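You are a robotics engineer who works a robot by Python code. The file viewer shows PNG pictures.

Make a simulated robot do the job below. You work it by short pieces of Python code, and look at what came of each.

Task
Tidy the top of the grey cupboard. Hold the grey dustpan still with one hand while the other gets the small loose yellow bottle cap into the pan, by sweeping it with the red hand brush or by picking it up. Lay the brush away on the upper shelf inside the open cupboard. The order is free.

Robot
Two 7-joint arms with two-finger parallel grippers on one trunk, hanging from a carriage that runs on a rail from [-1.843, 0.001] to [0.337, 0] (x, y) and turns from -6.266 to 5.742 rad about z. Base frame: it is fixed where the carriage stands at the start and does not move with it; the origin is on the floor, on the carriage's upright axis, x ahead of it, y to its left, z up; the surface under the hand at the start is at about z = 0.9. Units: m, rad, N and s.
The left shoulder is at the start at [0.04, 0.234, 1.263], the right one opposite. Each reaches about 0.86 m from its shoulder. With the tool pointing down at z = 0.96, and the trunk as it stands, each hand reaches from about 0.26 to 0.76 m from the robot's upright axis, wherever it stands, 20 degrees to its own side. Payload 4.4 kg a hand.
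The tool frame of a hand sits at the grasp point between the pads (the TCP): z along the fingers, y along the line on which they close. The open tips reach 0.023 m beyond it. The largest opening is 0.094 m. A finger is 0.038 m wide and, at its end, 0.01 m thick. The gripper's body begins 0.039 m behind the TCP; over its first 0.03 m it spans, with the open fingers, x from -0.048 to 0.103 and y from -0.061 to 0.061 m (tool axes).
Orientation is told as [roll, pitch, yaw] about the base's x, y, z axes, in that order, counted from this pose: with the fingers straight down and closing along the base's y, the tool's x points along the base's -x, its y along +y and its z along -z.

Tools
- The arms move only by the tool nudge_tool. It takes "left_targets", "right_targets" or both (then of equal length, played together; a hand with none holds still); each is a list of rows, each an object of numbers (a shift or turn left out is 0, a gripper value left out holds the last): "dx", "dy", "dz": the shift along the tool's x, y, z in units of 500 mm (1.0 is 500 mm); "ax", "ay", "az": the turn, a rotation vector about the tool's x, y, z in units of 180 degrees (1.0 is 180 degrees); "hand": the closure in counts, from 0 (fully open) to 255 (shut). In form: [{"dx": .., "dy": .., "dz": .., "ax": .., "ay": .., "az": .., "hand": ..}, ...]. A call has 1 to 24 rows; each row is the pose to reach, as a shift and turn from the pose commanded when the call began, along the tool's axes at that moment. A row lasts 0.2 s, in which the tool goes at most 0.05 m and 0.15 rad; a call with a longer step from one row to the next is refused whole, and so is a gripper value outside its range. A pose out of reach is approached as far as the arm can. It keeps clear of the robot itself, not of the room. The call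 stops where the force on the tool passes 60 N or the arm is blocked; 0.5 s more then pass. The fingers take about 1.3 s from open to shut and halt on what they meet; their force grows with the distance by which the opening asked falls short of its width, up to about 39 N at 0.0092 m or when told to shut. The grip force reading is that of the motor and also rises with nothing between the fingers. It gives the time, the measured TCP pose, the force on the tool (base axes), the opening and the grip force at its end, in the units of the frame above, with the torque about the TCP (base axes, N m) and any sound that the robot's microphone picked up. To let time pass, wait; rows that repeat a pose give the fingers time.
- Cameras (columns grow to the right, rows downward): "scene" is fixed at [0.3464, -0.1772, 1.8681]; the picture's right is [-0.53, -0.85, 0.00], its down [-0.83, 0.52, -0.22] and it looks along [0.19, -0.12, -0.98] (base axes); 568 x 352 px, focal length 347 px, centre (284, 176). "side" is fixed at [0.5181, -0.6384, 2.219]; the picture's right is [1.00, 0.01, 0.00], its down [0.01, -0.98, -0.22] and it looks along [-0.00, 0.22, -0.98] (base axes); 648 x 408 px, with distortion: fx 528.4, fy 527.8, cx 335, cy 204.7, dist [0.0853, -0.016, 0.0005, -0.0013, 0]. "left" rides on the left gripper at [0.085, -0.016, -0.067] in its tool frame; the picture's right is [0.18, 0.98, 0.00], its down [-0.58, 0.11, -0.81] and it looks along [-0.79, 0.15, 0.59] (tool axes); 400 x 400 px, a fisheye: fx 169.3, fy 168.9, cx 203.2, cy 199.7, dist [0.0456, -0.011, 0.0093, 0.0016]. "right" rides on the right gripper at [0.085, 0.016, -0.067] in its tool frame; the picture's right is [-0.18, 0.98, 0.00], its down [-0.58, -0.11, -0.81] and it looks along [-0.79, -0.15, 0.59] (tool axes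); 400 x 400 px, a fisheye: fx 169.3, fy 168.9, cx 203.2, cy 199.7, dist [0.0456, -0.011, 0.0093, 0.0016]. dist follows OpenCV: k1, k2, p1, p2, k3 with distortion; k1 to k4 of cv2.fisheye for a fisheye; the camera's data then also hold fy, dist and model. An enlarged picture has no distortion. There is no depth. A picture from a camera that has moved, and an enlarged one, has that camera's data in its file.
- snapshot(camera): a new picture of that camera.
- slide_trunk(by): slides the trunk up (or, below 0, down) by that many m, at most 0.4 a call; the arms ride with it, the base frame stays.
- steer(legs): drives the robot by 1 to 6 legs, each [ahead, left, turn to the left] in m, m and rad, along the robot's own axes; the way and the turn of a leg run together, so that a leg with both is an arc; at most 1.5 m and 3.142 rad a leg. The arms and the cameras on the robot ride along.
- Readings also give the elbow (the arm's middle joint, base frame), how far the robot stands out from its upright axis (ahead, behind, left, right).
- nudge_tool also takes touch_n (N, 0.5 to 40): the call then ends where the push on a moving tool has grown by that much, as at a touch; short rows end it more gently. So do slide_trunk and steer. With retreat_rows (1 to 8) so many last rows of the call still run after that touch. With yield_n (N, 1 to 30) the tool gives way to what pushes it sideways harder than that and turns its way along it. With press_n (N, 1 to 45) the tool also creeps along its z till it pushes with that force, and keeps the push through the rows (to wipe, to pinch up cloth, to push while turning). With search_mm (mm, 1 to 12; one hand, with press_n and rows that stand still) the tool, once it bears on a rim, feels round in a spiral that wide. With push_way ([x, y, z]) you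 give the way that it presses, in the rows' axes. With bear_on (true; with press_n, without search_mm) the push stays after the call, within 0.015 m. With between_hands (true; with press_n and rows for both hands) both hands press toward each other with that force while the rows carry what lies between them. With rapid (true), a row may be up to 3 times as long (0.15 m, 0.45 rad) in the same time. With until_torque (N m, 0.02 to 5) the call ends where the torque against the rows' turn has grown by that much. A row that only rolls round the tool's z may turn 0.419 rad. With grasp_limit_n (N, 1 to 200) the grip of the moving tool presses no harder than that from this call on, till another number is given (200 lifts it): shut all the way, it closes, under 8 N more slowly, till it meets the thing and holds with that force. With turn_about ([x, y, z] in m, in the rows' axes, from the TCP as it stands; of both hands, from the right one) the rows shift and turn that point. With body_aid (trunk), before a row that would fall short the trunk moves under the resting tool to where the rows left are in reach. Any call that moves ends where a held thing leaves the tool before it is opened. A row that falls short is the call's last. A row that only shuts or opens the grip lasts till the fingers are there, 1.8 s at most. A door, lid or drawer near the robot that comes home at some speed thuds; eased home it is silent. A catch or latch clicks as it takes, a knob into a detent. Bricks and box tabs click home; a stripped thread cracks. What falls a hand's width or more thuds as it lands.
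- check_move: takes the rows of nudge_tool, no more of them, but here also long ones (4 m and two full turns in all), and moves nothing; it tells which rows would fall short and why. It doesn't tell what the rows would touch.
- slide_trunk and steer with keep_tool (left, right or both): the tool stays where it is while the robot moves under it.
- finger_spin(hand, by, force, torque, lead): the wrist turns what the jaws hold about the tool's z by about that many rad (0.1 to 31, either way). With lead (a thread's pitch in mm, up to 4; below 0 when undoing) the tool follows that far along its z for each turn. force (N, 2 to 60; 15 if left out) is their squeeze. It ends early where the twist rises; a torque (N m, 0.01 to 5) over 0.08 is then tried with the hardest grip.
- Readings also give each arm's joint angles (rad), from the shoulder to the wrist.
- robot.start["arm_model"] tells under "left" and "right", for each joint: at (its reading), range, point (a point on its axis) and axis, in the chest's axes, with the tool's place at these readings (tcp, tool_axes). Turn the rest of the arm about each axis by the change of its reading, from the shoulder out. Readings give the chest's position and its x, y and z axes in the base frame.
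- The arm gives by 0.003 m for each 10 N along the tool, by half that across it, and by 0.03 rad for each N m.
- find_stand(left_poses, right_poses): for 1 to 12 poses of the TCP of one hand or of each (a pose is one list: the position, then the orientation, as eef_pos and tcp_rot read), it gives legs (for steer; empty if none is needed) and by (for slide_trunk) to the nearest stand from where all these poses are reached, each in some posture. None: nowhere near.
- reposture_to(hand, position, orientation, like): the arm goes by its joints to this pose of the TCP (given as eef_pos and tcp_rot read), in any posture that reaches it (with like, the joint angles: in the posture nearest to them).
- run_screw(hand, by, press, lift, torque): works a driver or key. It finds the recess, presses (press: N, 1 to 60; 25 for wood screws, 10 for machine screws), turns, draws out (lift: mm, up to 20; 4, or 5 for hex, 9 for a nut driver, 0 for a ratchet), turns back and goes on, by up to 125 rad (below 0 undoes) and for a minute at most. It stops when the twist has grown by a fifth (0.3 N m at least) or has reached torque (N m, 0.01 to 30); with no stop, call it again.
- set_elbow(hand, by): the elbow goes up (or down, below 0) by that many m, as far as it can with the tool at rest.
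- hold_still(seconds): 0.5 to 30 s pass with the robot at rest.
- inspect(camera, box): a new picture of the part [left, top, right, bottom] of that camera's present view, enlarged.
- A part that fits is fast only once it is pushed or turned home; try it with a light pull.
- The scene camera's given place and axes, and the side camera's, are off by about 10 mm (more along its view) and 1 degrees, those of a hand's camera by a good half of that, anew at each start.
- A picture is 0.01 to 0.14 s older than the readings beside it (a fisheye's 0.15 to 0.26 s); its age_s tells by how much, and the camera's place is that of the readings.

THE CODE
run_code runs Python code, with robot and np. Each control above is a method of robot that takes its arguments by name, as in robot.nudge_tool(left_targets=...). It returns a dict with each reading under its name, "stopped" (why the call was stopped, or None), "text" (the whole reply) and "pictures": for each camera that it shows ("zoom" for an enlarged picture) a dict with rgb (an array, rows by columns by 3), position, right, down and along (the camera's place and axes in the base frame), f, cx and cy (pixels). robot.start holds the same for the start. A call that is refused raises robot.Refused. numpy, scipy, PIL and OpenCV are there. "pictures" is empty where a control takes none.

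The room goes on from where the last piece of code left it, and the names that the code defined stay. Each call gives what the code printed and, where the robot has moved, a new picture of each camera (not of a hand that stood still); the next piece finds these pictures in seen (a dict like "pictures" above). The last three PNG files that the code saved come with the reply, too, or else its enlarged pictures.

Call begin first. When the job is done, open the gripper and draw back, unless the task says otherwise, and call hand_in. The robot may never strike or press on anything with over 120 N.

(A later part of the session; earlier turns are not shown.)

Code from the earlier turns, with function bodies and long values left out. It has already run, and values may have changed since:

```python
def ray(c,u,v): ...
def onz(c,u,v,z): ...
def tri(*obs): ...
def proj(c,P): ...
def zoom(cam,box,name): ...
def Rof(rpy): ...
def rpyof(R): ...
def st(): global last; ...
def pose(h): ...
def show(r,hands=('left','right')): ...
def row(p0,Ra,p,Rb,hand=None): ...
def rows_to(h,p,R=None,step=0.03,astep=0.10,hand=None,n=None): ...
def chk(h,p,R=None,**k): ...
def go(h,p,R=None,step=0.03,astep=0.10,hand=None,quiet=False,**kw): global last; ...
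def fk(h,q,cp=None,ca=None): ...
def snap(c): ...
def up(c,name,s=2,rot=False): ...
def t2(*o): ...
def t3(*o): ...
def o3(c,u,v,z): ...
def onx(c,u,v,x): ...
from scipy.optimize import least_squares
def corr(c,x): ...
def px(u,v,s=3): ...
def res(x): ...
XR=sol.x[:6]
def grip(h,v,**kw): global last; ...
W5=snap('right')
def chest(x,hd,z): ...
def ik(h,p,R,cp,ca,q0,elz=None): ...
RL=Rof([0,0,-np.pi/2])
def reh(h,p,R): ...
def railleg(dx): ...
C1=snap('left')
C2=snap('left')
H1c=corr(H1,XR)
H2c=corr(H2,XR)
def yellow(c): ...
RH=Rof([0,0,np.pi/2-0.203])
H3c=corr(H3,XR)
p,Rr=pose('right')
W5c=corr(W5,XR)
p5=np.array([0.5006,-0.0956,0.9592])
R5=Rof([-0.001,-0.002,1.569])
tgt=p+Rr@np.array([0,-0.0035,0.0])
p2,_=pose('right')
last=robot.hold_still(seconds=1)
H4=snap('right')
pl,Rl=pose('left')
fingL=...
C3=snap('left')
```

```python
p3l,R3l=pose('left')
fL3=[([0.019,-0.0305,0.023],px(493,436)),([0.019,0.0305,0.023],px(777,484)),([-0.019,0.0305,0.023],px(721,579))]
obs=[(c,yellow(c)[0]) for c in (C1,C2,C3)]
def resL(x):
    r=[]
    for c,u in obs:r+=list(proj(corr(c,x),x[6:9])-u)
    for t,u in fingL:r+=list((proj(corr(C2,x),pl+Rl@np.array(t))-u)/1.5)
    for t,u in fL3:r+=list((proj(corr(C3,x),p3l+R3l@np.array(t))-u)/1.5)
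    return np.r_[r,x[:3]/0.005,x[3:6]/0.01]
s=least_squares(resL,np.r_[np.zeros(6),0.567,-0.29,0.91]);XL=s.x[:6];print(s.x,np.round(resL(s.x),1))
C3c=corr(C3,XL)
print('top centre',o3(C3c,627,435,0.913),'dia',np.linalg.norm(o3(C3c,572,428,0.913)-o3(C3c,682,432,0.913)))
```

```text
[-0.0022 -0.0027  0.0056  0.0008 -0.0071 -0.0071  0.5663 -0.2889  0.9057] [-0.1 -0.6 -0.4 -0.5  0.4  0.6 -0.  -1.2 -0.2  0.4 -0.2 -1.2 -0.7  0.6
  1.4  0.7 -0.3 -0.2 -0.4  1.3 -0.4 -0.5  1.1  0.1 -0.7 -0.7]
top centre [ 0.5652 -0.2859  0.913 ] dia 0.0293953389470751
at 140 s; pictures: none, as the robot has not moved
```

```python
go('left',[0.566,-0.2885,0.935],RL,step=0.006,touch_n=3)
if not last['stopped']:
    go('left',[0.566,-0.2885,0.917],RL,step=0.001,touch_n=2.5)
zt=last['left_eef_pos'][2]
last=robot.nudge_tool(left_targets=[dict(dz=-0.002/0.5)]*2);show(last)
C4=snap('left');up(C4,'a.png',3)
```

```text
t 141.2 stopped: None base [0.1998, -0.0001, -0.704] chest [0.1961, -0.0005, 1.2879]
  left [0.5668, -0.2893, 0.9352] [0.005, 0.001, -1.57] F [0.4, -0.3, -0.2] T [0.01, -0.01, 0.03] w 0.0609 gf 0.1 q [1.595, 0.208, -2.166, 1.677, 1.524, -0.986, 0.614] elb [0.6936, -0.0524, 1.2771]
t 144.8 stopped: stopped in row 15 (left hand): the force on the tool changed by as much as was asked; the commanded pose now lies on the row's line, as far along as the tool got base [0.1998, -0.0001, -0.704] chest [0.1961, -0.0005, 1.2879]
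  left [0.5664, -0.2886, 0.9235] [0.004, -0.001, -1.57] F [-0.2, -0.2, 1.0] T [-0.02, -0.01, 0.0] w 0.0609 gf 0.1 q [1.571, 0.204, -2.173, 1.663, 1.504, -0.974, 0.616] elb [0.6948, -0.05, 1.272]
t 145.2 stopped: None base [0.1998, -0.0001, -0.704] chest [0.1961, -0.0004, 1.2879]
  left [0.5663, -0.2874, 0.9256] [0.005, -0.001, -1.57] F [-0.4, 1.0, 0.6] T [0.02, 0.01, -0.01] w 0.0609 gf 0.1 q [1.574, 0.206, -2.171, 1.665, 1.506, -0.977, 0.618] elb [0.6941, -0.0498, 1.2718]
  right [0.5788, -0.6351, 0.9527] [-0.003, 0.005, 1.368] F [-0.4, 1.0, -0.1] T [-0.17, -0.01, 0.06] w 0.0218 gf 18.5 q [1.25, 0.274, -1.332, 0.613, 1.267, -1.4, -1.749] elb [0.2941, -0.4882, 1.1781]
at 145 s; pictures: scene, left, side, a.png
```

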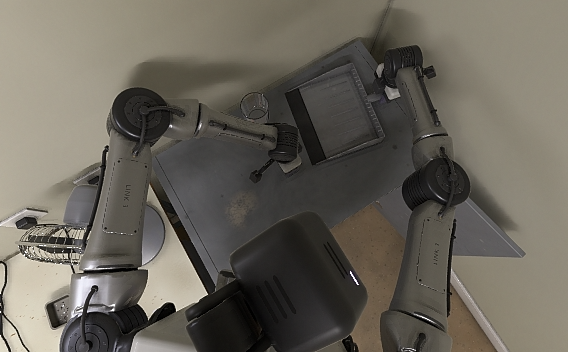

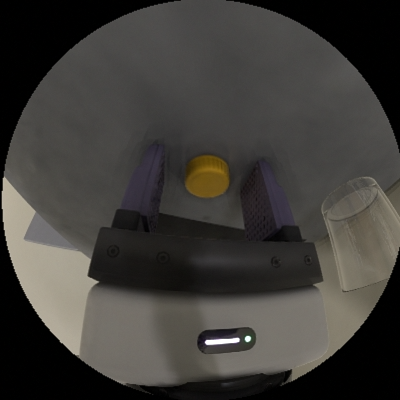

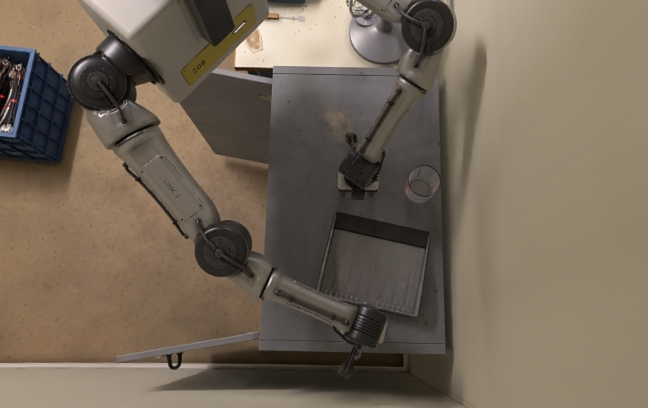

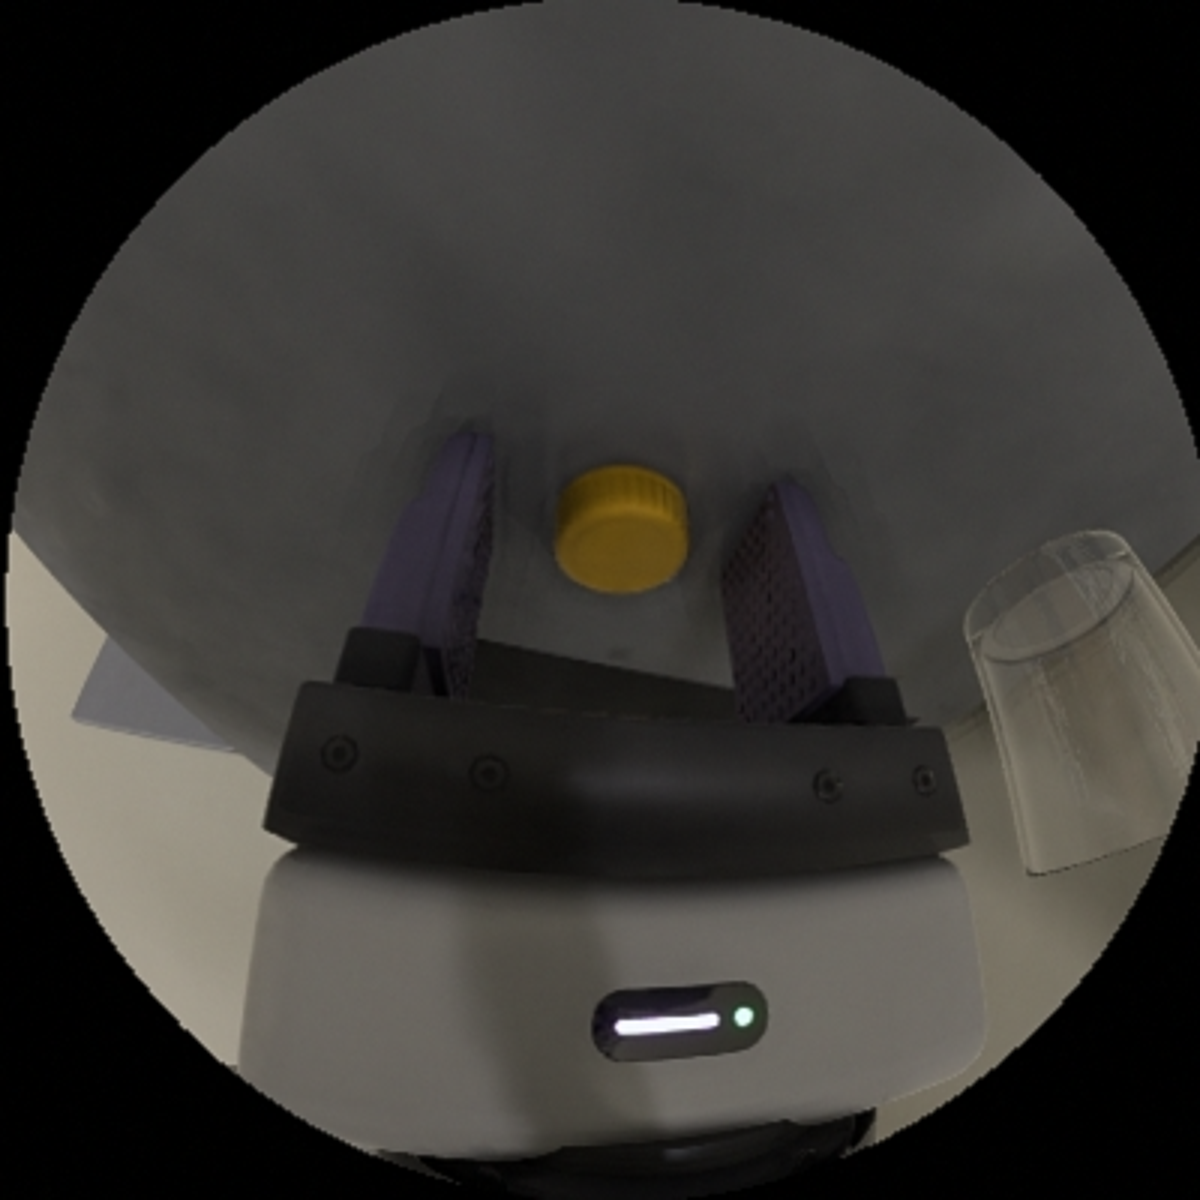

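```python
last=robot.nudge_tool(left_targets=[dict(hand=v) for v in (120,145,155)])
grip('left',255,grasp_limit_n=10)
st()
p,_=pose('left')
go('left',[p[0],p[1],0.965],RL,step=0.008)
show(last)
C5=snap('left');up(C5,'a.png',2)
print(chk('left',[0.585,-0.47,0.965],RL))
```

```text
t 147.6 stopped: None base [0.1998, -0.0001, -0.704] chest [0.1961, -0.0005, 1.2879]
  left [0.5662, -0.2875, 0.9256] [0.005, -0.001, -1.57] F [-0.3, -0.9, 0.3] T [0.01, 0.0, 0.02] w 0.0309 gf 9.2 q [1.574, 0.206, -2.171, 1.665, 1.506, -0.977, 0.618] elb [0.6941, -0.0498, 1.2718]
t 149.5 stopped: None base [0.1998, -0.0001, -0.704] chest [0.1961, -0.0005, 1.2879]
  left [0.5671, -0.2881, 0.9646] [0.0, 0.003, -1.57] F [0.2, -0.9, 0.1] T [0.0, -0.02, -0.01] w 0.0309 gf 9.2 q [1.635, 0.236, -2.126, 1.723, 1.559, -1.03, 0.607] elb [0.6997, -0.0429, 1.2952]
t 149.5 stopped: None base [0.1998, -0.0001, -0.704] chest [0.1961, -0.0005, 1.2879]
  left [0.5671, -0.2881, 0.9646] [0.0, 0.003, -1.57] F [0.2, -0.9, 0.1] T [0.0, -0.02, -0.01] w 0.0309 gf 9.2 q [1.635, 0.236, -2.126, 1.723, 1.559, -1.03, 0.607] elb [0.6997, -0.0429, 1.2952]
  right [0.5789, -0.6351, 0.9527] [-0.003, 0.005, 1.368] F [-0.1, -0.6, 0.4] T [0.32, 0.0, 0.1] w 0.0218 gf 18.9 q [1.25, 0.274, -1.333, 0.613, 1.267, -1.4, -1.747] elb [0.2941, -0.4882, 1.1781]
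every row is in reach
at 150 s; pictures: scene, left, side, a.png
```

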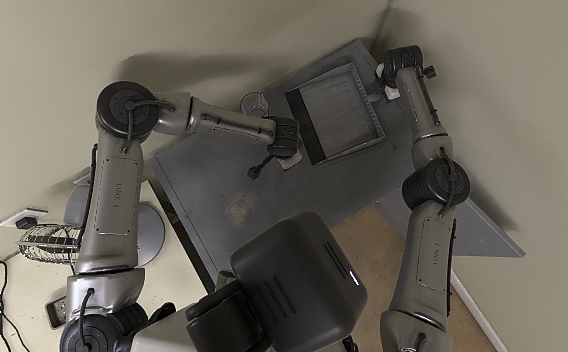

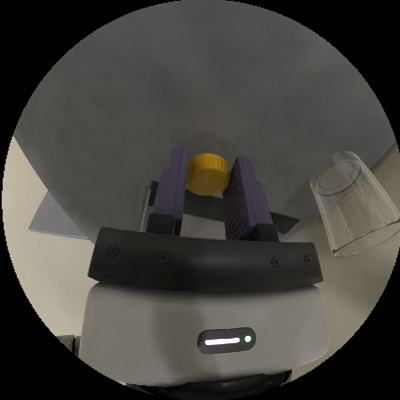

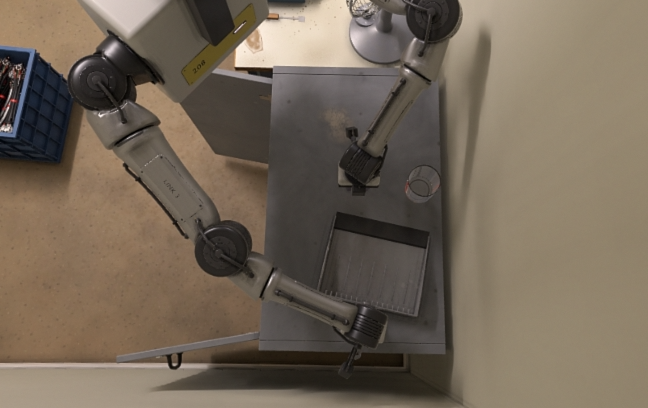

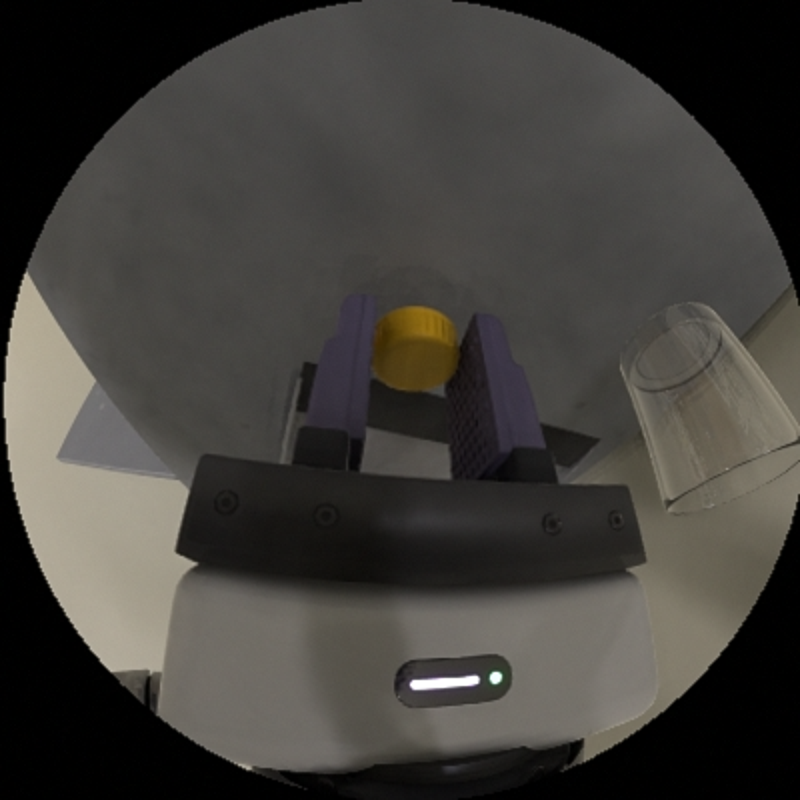

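```python
print(chk('left',[0.585,-0.475,0.925],RL))
go('left',[0.585,-0.475,0.96],RL,step=0.012,touch_n=6);show(last,('right',))
if not last['stopped']:
    go('left',[0.585,-0.475,0.94],RL,step=0.004,touch_n=3)
if not last['stopped']:
    go('left',[0.585,-0.475,0.921],RL,step=0.001,touch_n=2)
last=robot.hold_still(seconds=0.8);show(last)
C6=snap('left');up(C6,'a.png',2)
```

```text
every row is in reach
t 157.4 stopped: None base [0.1998, -0.0001, -0.704] chest [0.196, -0.0005, 1.2874]
  left [0.5843, -0.474, 0.9613] [-0.008, -0.002, -1.573] F [-0.5, 0.2, -0.1] T [0.0, 0.02, 0.0] w 0.0309 gf 8.8 q [1.426, -0.232, -1.958, 0.695, 1.765, -1.234, 0.056] elb [0.5703, -0.1614, 1.2252]
t 157.4 stopped: None base [0.1998, -0.0001, -0.704] chest [0.196, -0.0005, 1.2874]
  right [0.5788, -0.6352, 0.9527] [-0.002, 0.007, 1.366] F [-0.4, 0.6, -0.4] T [-0.2, 0.07, 0.07] w 0.0218 gf 18.7 q [1.25, 0.276, -1.333, 0.614, 1.267, -1.4, -1.745] elb [0.2941, -0.4882, 1.1781]
t 159.1 stopped: None base [0.1998, -0.0001, -0.704] chest [0.196, -0.0005, 1.2874]
  left [0.5852, -0.4767, 0.9379] [0.004, 0.002, -1.57] F [0.2, -1.0, -0.3] T [-0.01, -0.01, 0.0] w 0.0309 gf 9.8 q [1.374, -0.269, -1.965, 0.6, 1.744, -1.225, 0.014] elb [0.5562, -0.1691, 1.2038]
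t 162.0 stopped: stopped in row 12 (left hand): the force on the tool changed by as much as was asked; the commanded pose now lies on the row's line, as far along as the tool got base [0.1998, -0.0001, -0.704] chest [0.1964, -0.0001, 1.2881]
  left [0.5847, -0.4733, 0.9286] [0.004, 0.002, -1.57] F [-0.1, -0.1, 0.4] T [0.02, -0.02, 0.0] w 0.0309 gf 9.5 q [1.356, -0.274, -1.965, 0.585, 1.733, -1.216, 0.007] elb [0.555, -0.168, 1.1968]
t 162.8 stopped: None base [0.1998, -0.0001, -0.704] chest [0.1964, -0.0001, 1.2882]
  left [0.5849, -0.4733, 0.9286] [0.004, 0.002, -1.57] F [0.1, 0.7, -0.3] T [0.0, -0.04, 0.02] w 0.0309 gf 9.3 q [1.356, -0.274, -1.965, 0.585, 1.733, -1.216, 0.007] elb [0.555, -0.168, 1.1968]
  right [0.5788, -0.6352, 0.9527] [-0.002, 0.007, 1.366] F [1.0, -0.4, 0.8] T [-0.08, 0.04, -0.07] w 0.0218 gf 19.0 q [1.25, 0.276, -1.333, 0.614, 1.267, -1.4, -1.745] elb [0.2941, -0.4882, 1.1781]
at 163 s; pictures: scene, left, side, a.png
```

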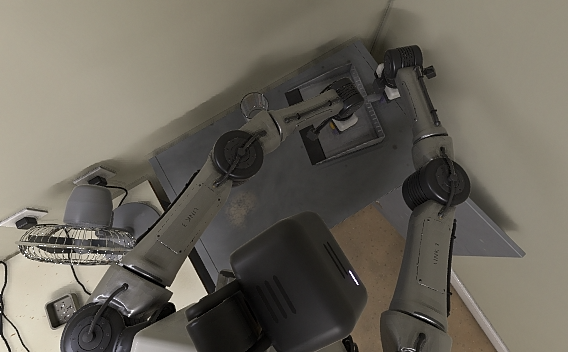

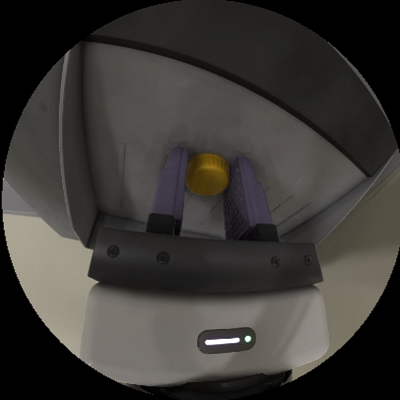

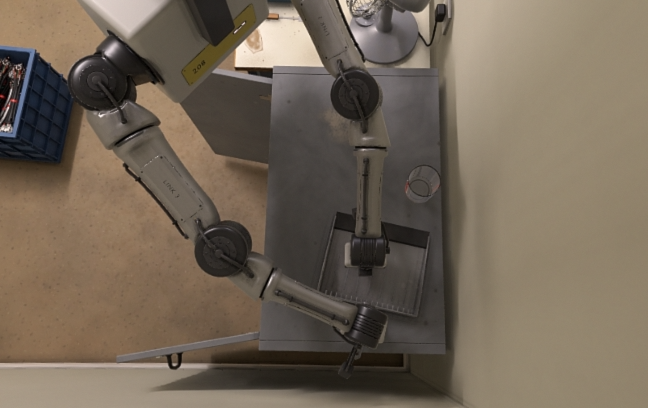

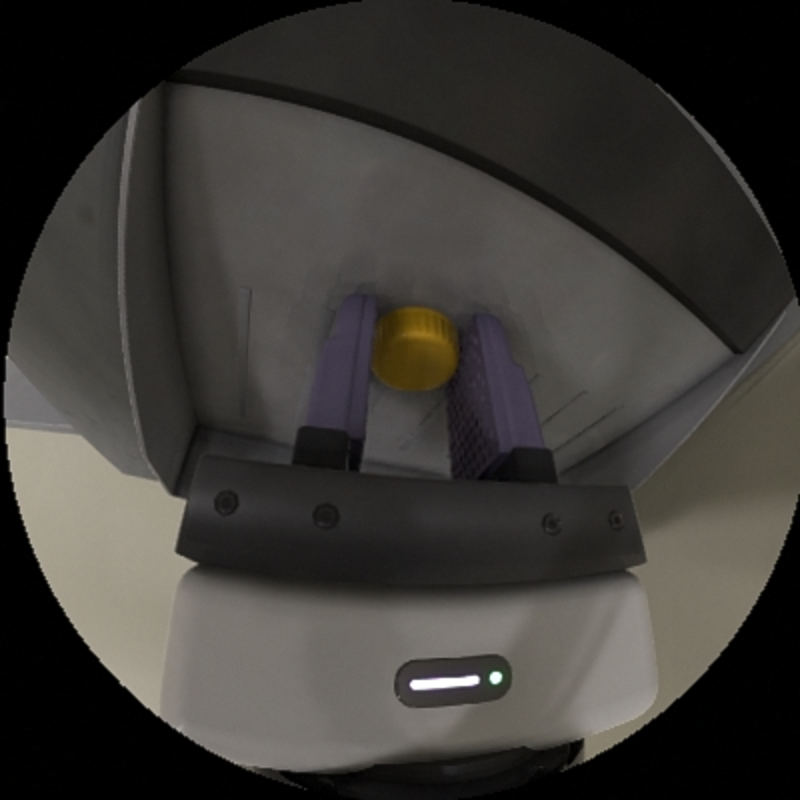

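```python
last=robot.nudge_tool(left_targets=[dict(hand=v) for v in (170,160,145,125,100,90)]);show(last,('left',))
st()
p,_=pose('left')
go('left',[p[0],p[1],0.975],RL,step=0.008)
go('left',[0.56,-0.40,1.03],RL,step=0.02)
last=robot.hold_still(seconds=1.5);show(last)
C7=snap('left');up(C7,'a.png',2)
```

```text
t 164.3 stopped: None base [0.1998, -0.0001, -0.704] chest [0.1964, -0.0001, 1.2882]
  left [0.5849, -0.4733, 0.9286] [0.004, 0.002, -1.57] F [0.2, 0.3, -0.6] T [-0.01, -0.01, 0.0] w 0.0604 gf 0.0 q [1.356, -0.274, -1.965, 0.583, 1.733, -1.216, 0.007] elb [0.555, -0.168, 1.1968]
t 166.5 stopped: None base [0.1998, -0.0001, -0.704] chest [0.1964, -0.0001, 1.2881]
  left [0.5836, -0.4737, 0.9752] [-0.001, -0.009, -1.571] F [-0.5, 0.4, 0.5] T [-0.03, -0.02, 0.0] w 0.0604 gf 0.1 q [1.445, -0.209, -1.922, 0.744, 1.728, -1.255, 0.087] elb [0.5789, -0.1612, 1.2319]
t 168.0 stopped: None base [0.1998, -0.0001, -0.704] chest [0.1964, 0.0, 1.288]
  left [0.5621, -0.4019, 1.0309] [-0.001, 0.004, -1.57] F [0.7, 0.0, 0.5] T [0.0, 0.01, 0.0] w 0.0604 gf 0.2 q [1.632, 0.028, -1.948, 1.323, 1.733, -1.227, 0.393] elb [0.6524, -0.1027, 1.2969]
t 169.5 stopped: None base [0.1998, -0.0001, -0.704] chest [0.1964, -0.0001, 1.2881]
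  left [0.5611, -0.4014, 1.0318] [-0.002, 0.006, -1.57] F [0.1, -0.9, 0.2] T [-0.03, -0.03, 0.01] w 0.0604 gf 0.0 q [1.632, 0.028, -1.948, 1.323, 1.733, -1.229, 0.393] elb [0.6524, -0.1027, 1.2969]
  right [0.5788, -0.6352, 0.9527] [-0.003, 0.009, 1.369] F [0.1, 0.3, -0.1] T [0.34, 0.02, 0.11] w 0.0218 gf 19.2 q [1.251, 0.276, -1.335, 0.616, 1.267, -1.4, -1.744] elb [0.2941, -0.4882, 1.1781]
at 169 s; pictures: scene, left, side, a.png
```

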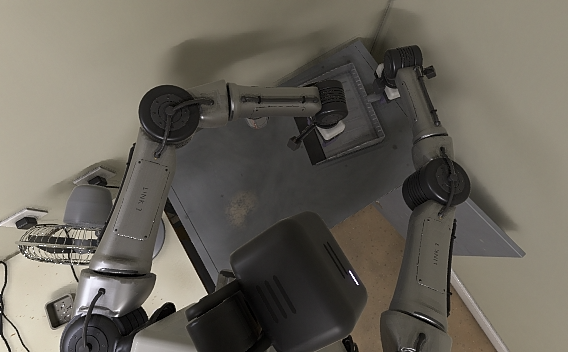

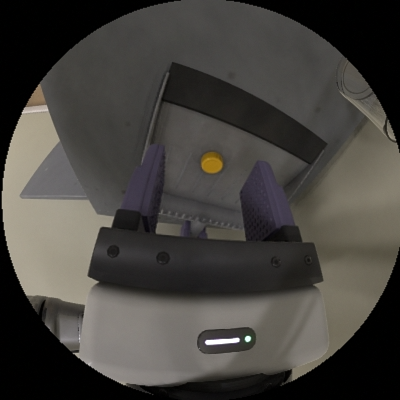

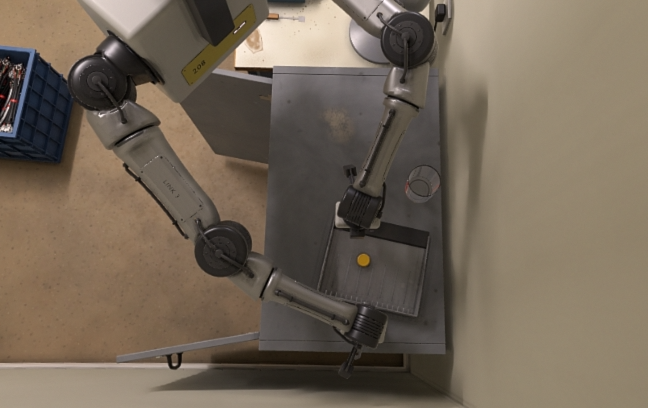

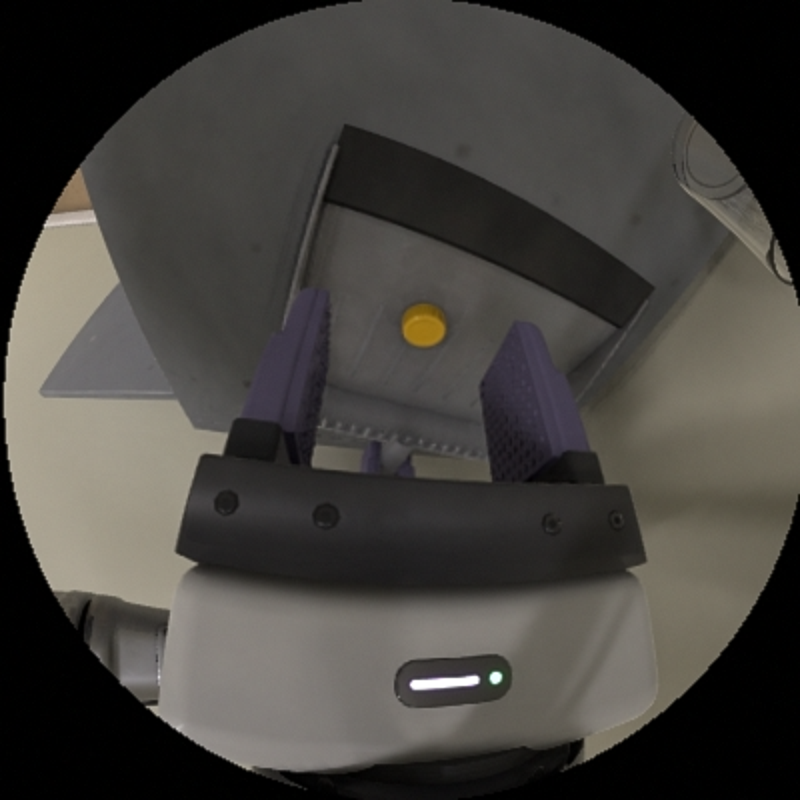

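```python
go('left',[0.52,-0.31,1.07],RL,step=0.02,hand=0)
last=robot.nudge_tool(right_targets=[dict(hand=v) for v in (195,185,170,145,115,90)]);show(last,('right',))
st()
p,Rr=pose('right')
go('right',[p[0],p[1],1.02],Rr,step=0.01)
go('right',[0.53,-0.60,1.10],RH,step=0.02,hand=0)
last=robot.steer(legs=[railleg(-0.42)]);show(last)
robot.hold_still(seconds=1)
z=zoom('side',[260,60,460,370],'a.png')
```

```text
t 171.0 stopped: None base [0.1998, -0.0001, -0.704] chest [0.196, 0.0011, 1.2861]
  left [0.5194, -0.3087, 1.0686] [0.001, 0.001, -1.569] F [-0.3, -0.3, -0.3] T [-0.01, 0.0, -0.04] w 0.0935 gf 0.0 q [1.758, 0.199, -1.946, 1.798, 1.681, -1.204, 0.682] elb [0.687, -0.0532, 1.3445]
t 173.0 stopped: None base [0.1998, -0.0001, -0.704] chest [0.196, 0.001, 1.2861]
  right [0.5788, -0.6351, 0.9526] [-0.003, 0.009, 1.369] F [0.7, -0.7, -0.2] T [0.0, 0.03, -0.03] w 0.0603 gf 0.1 q [1.251, 0.278, -1.335, 0.618, 1.267, -1.401, -1.744] elb [0.294, -0.4882, 1.1796]
t 175.3 stopped: None base [0.1998, -0.0001, -0.704] chest [0.196, 0.0009, 1.2861]
  right [0.5795, -0.6372, 1.0208] [-0.003, 0.009, 1.369] F [0.0, -0.8, 0.8] T [0.01, 0.01, -0.01] w 0.0603 gf 0.0 q [1.323, 0.342, -1.304, 0.768, 1.271, -1.525, -1.674] elb [0.28, -0.5075, 1.2072]
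t 176.9 stopped: None base [0.1998, -0.0001, -0.704] chest [0.1948, -0.0007, 1.2891]
  right [0.5315, -0.6001, 1.099] [0.0, 0.001, 1.368] F [0.2, -0.1, -0.1] T [-0.02, 0.01, 0.01] w 0.0942 gf 0.0 q [1.363, 0.562, -1.269, 1.25, 1.342, -1.695, -1.428] elb [0.2141, -0.55, 1.2293]
t 179.8 stopped: None base [-0.2213, 0.0014, -0.704] chest [-0.2232, 0.0005, 1.2889]
  left [0.1017, -0.3087, 1.0686] [0.002, 0.0, -1.569] F [-0.6, -0.7, -0.4] T [-0.02, 0.0, 0.0] w 0.0935 gf 0.1 q [1.754, 0.197, -1.948, 1.794, 1.681, -1.203, 0.681] elb [0.269, -0.0514, 1.3469]
  right [0.1128, -0.598, 1.0991] [0.002, 0.001, 1.37] F [-0.6, -0.1, -0.3] T [0.01, -0.03, -0.02] w 0.0942 gf 0.0 q [1.363, 0.562, -1.269, 1.25, 1.342, -1.695, -1.428] elb [-0.2089, -0.5484, 1.2284]
at 181 s; pictures: scene, right, left, side, a.png
```

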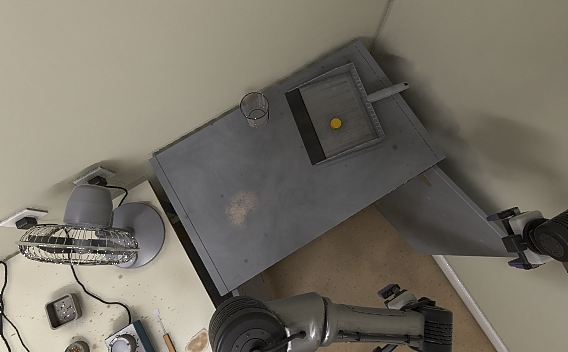

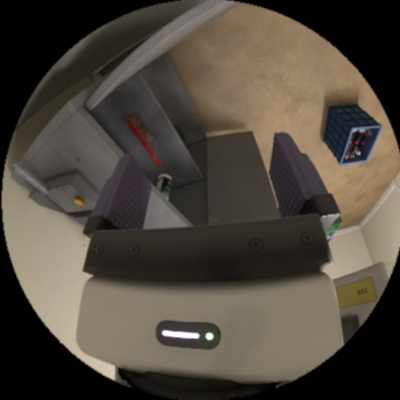

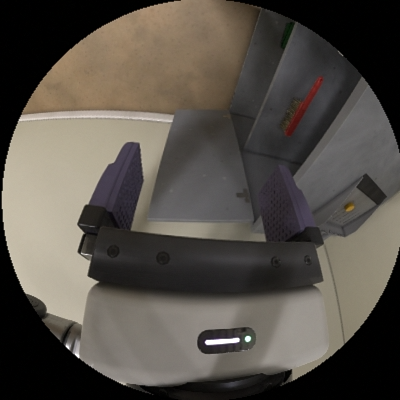

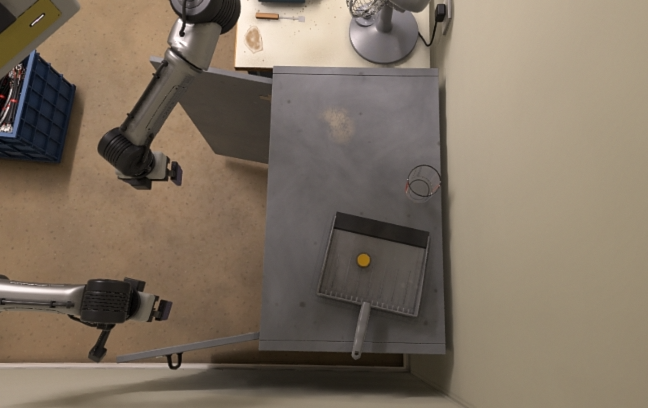

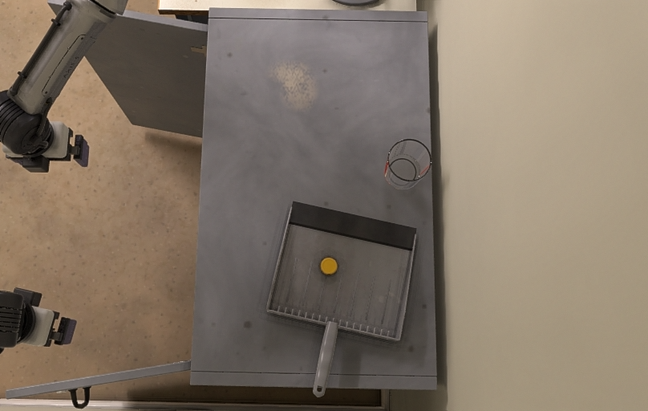

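Request:
hand_in()

```text
Handed in.
```

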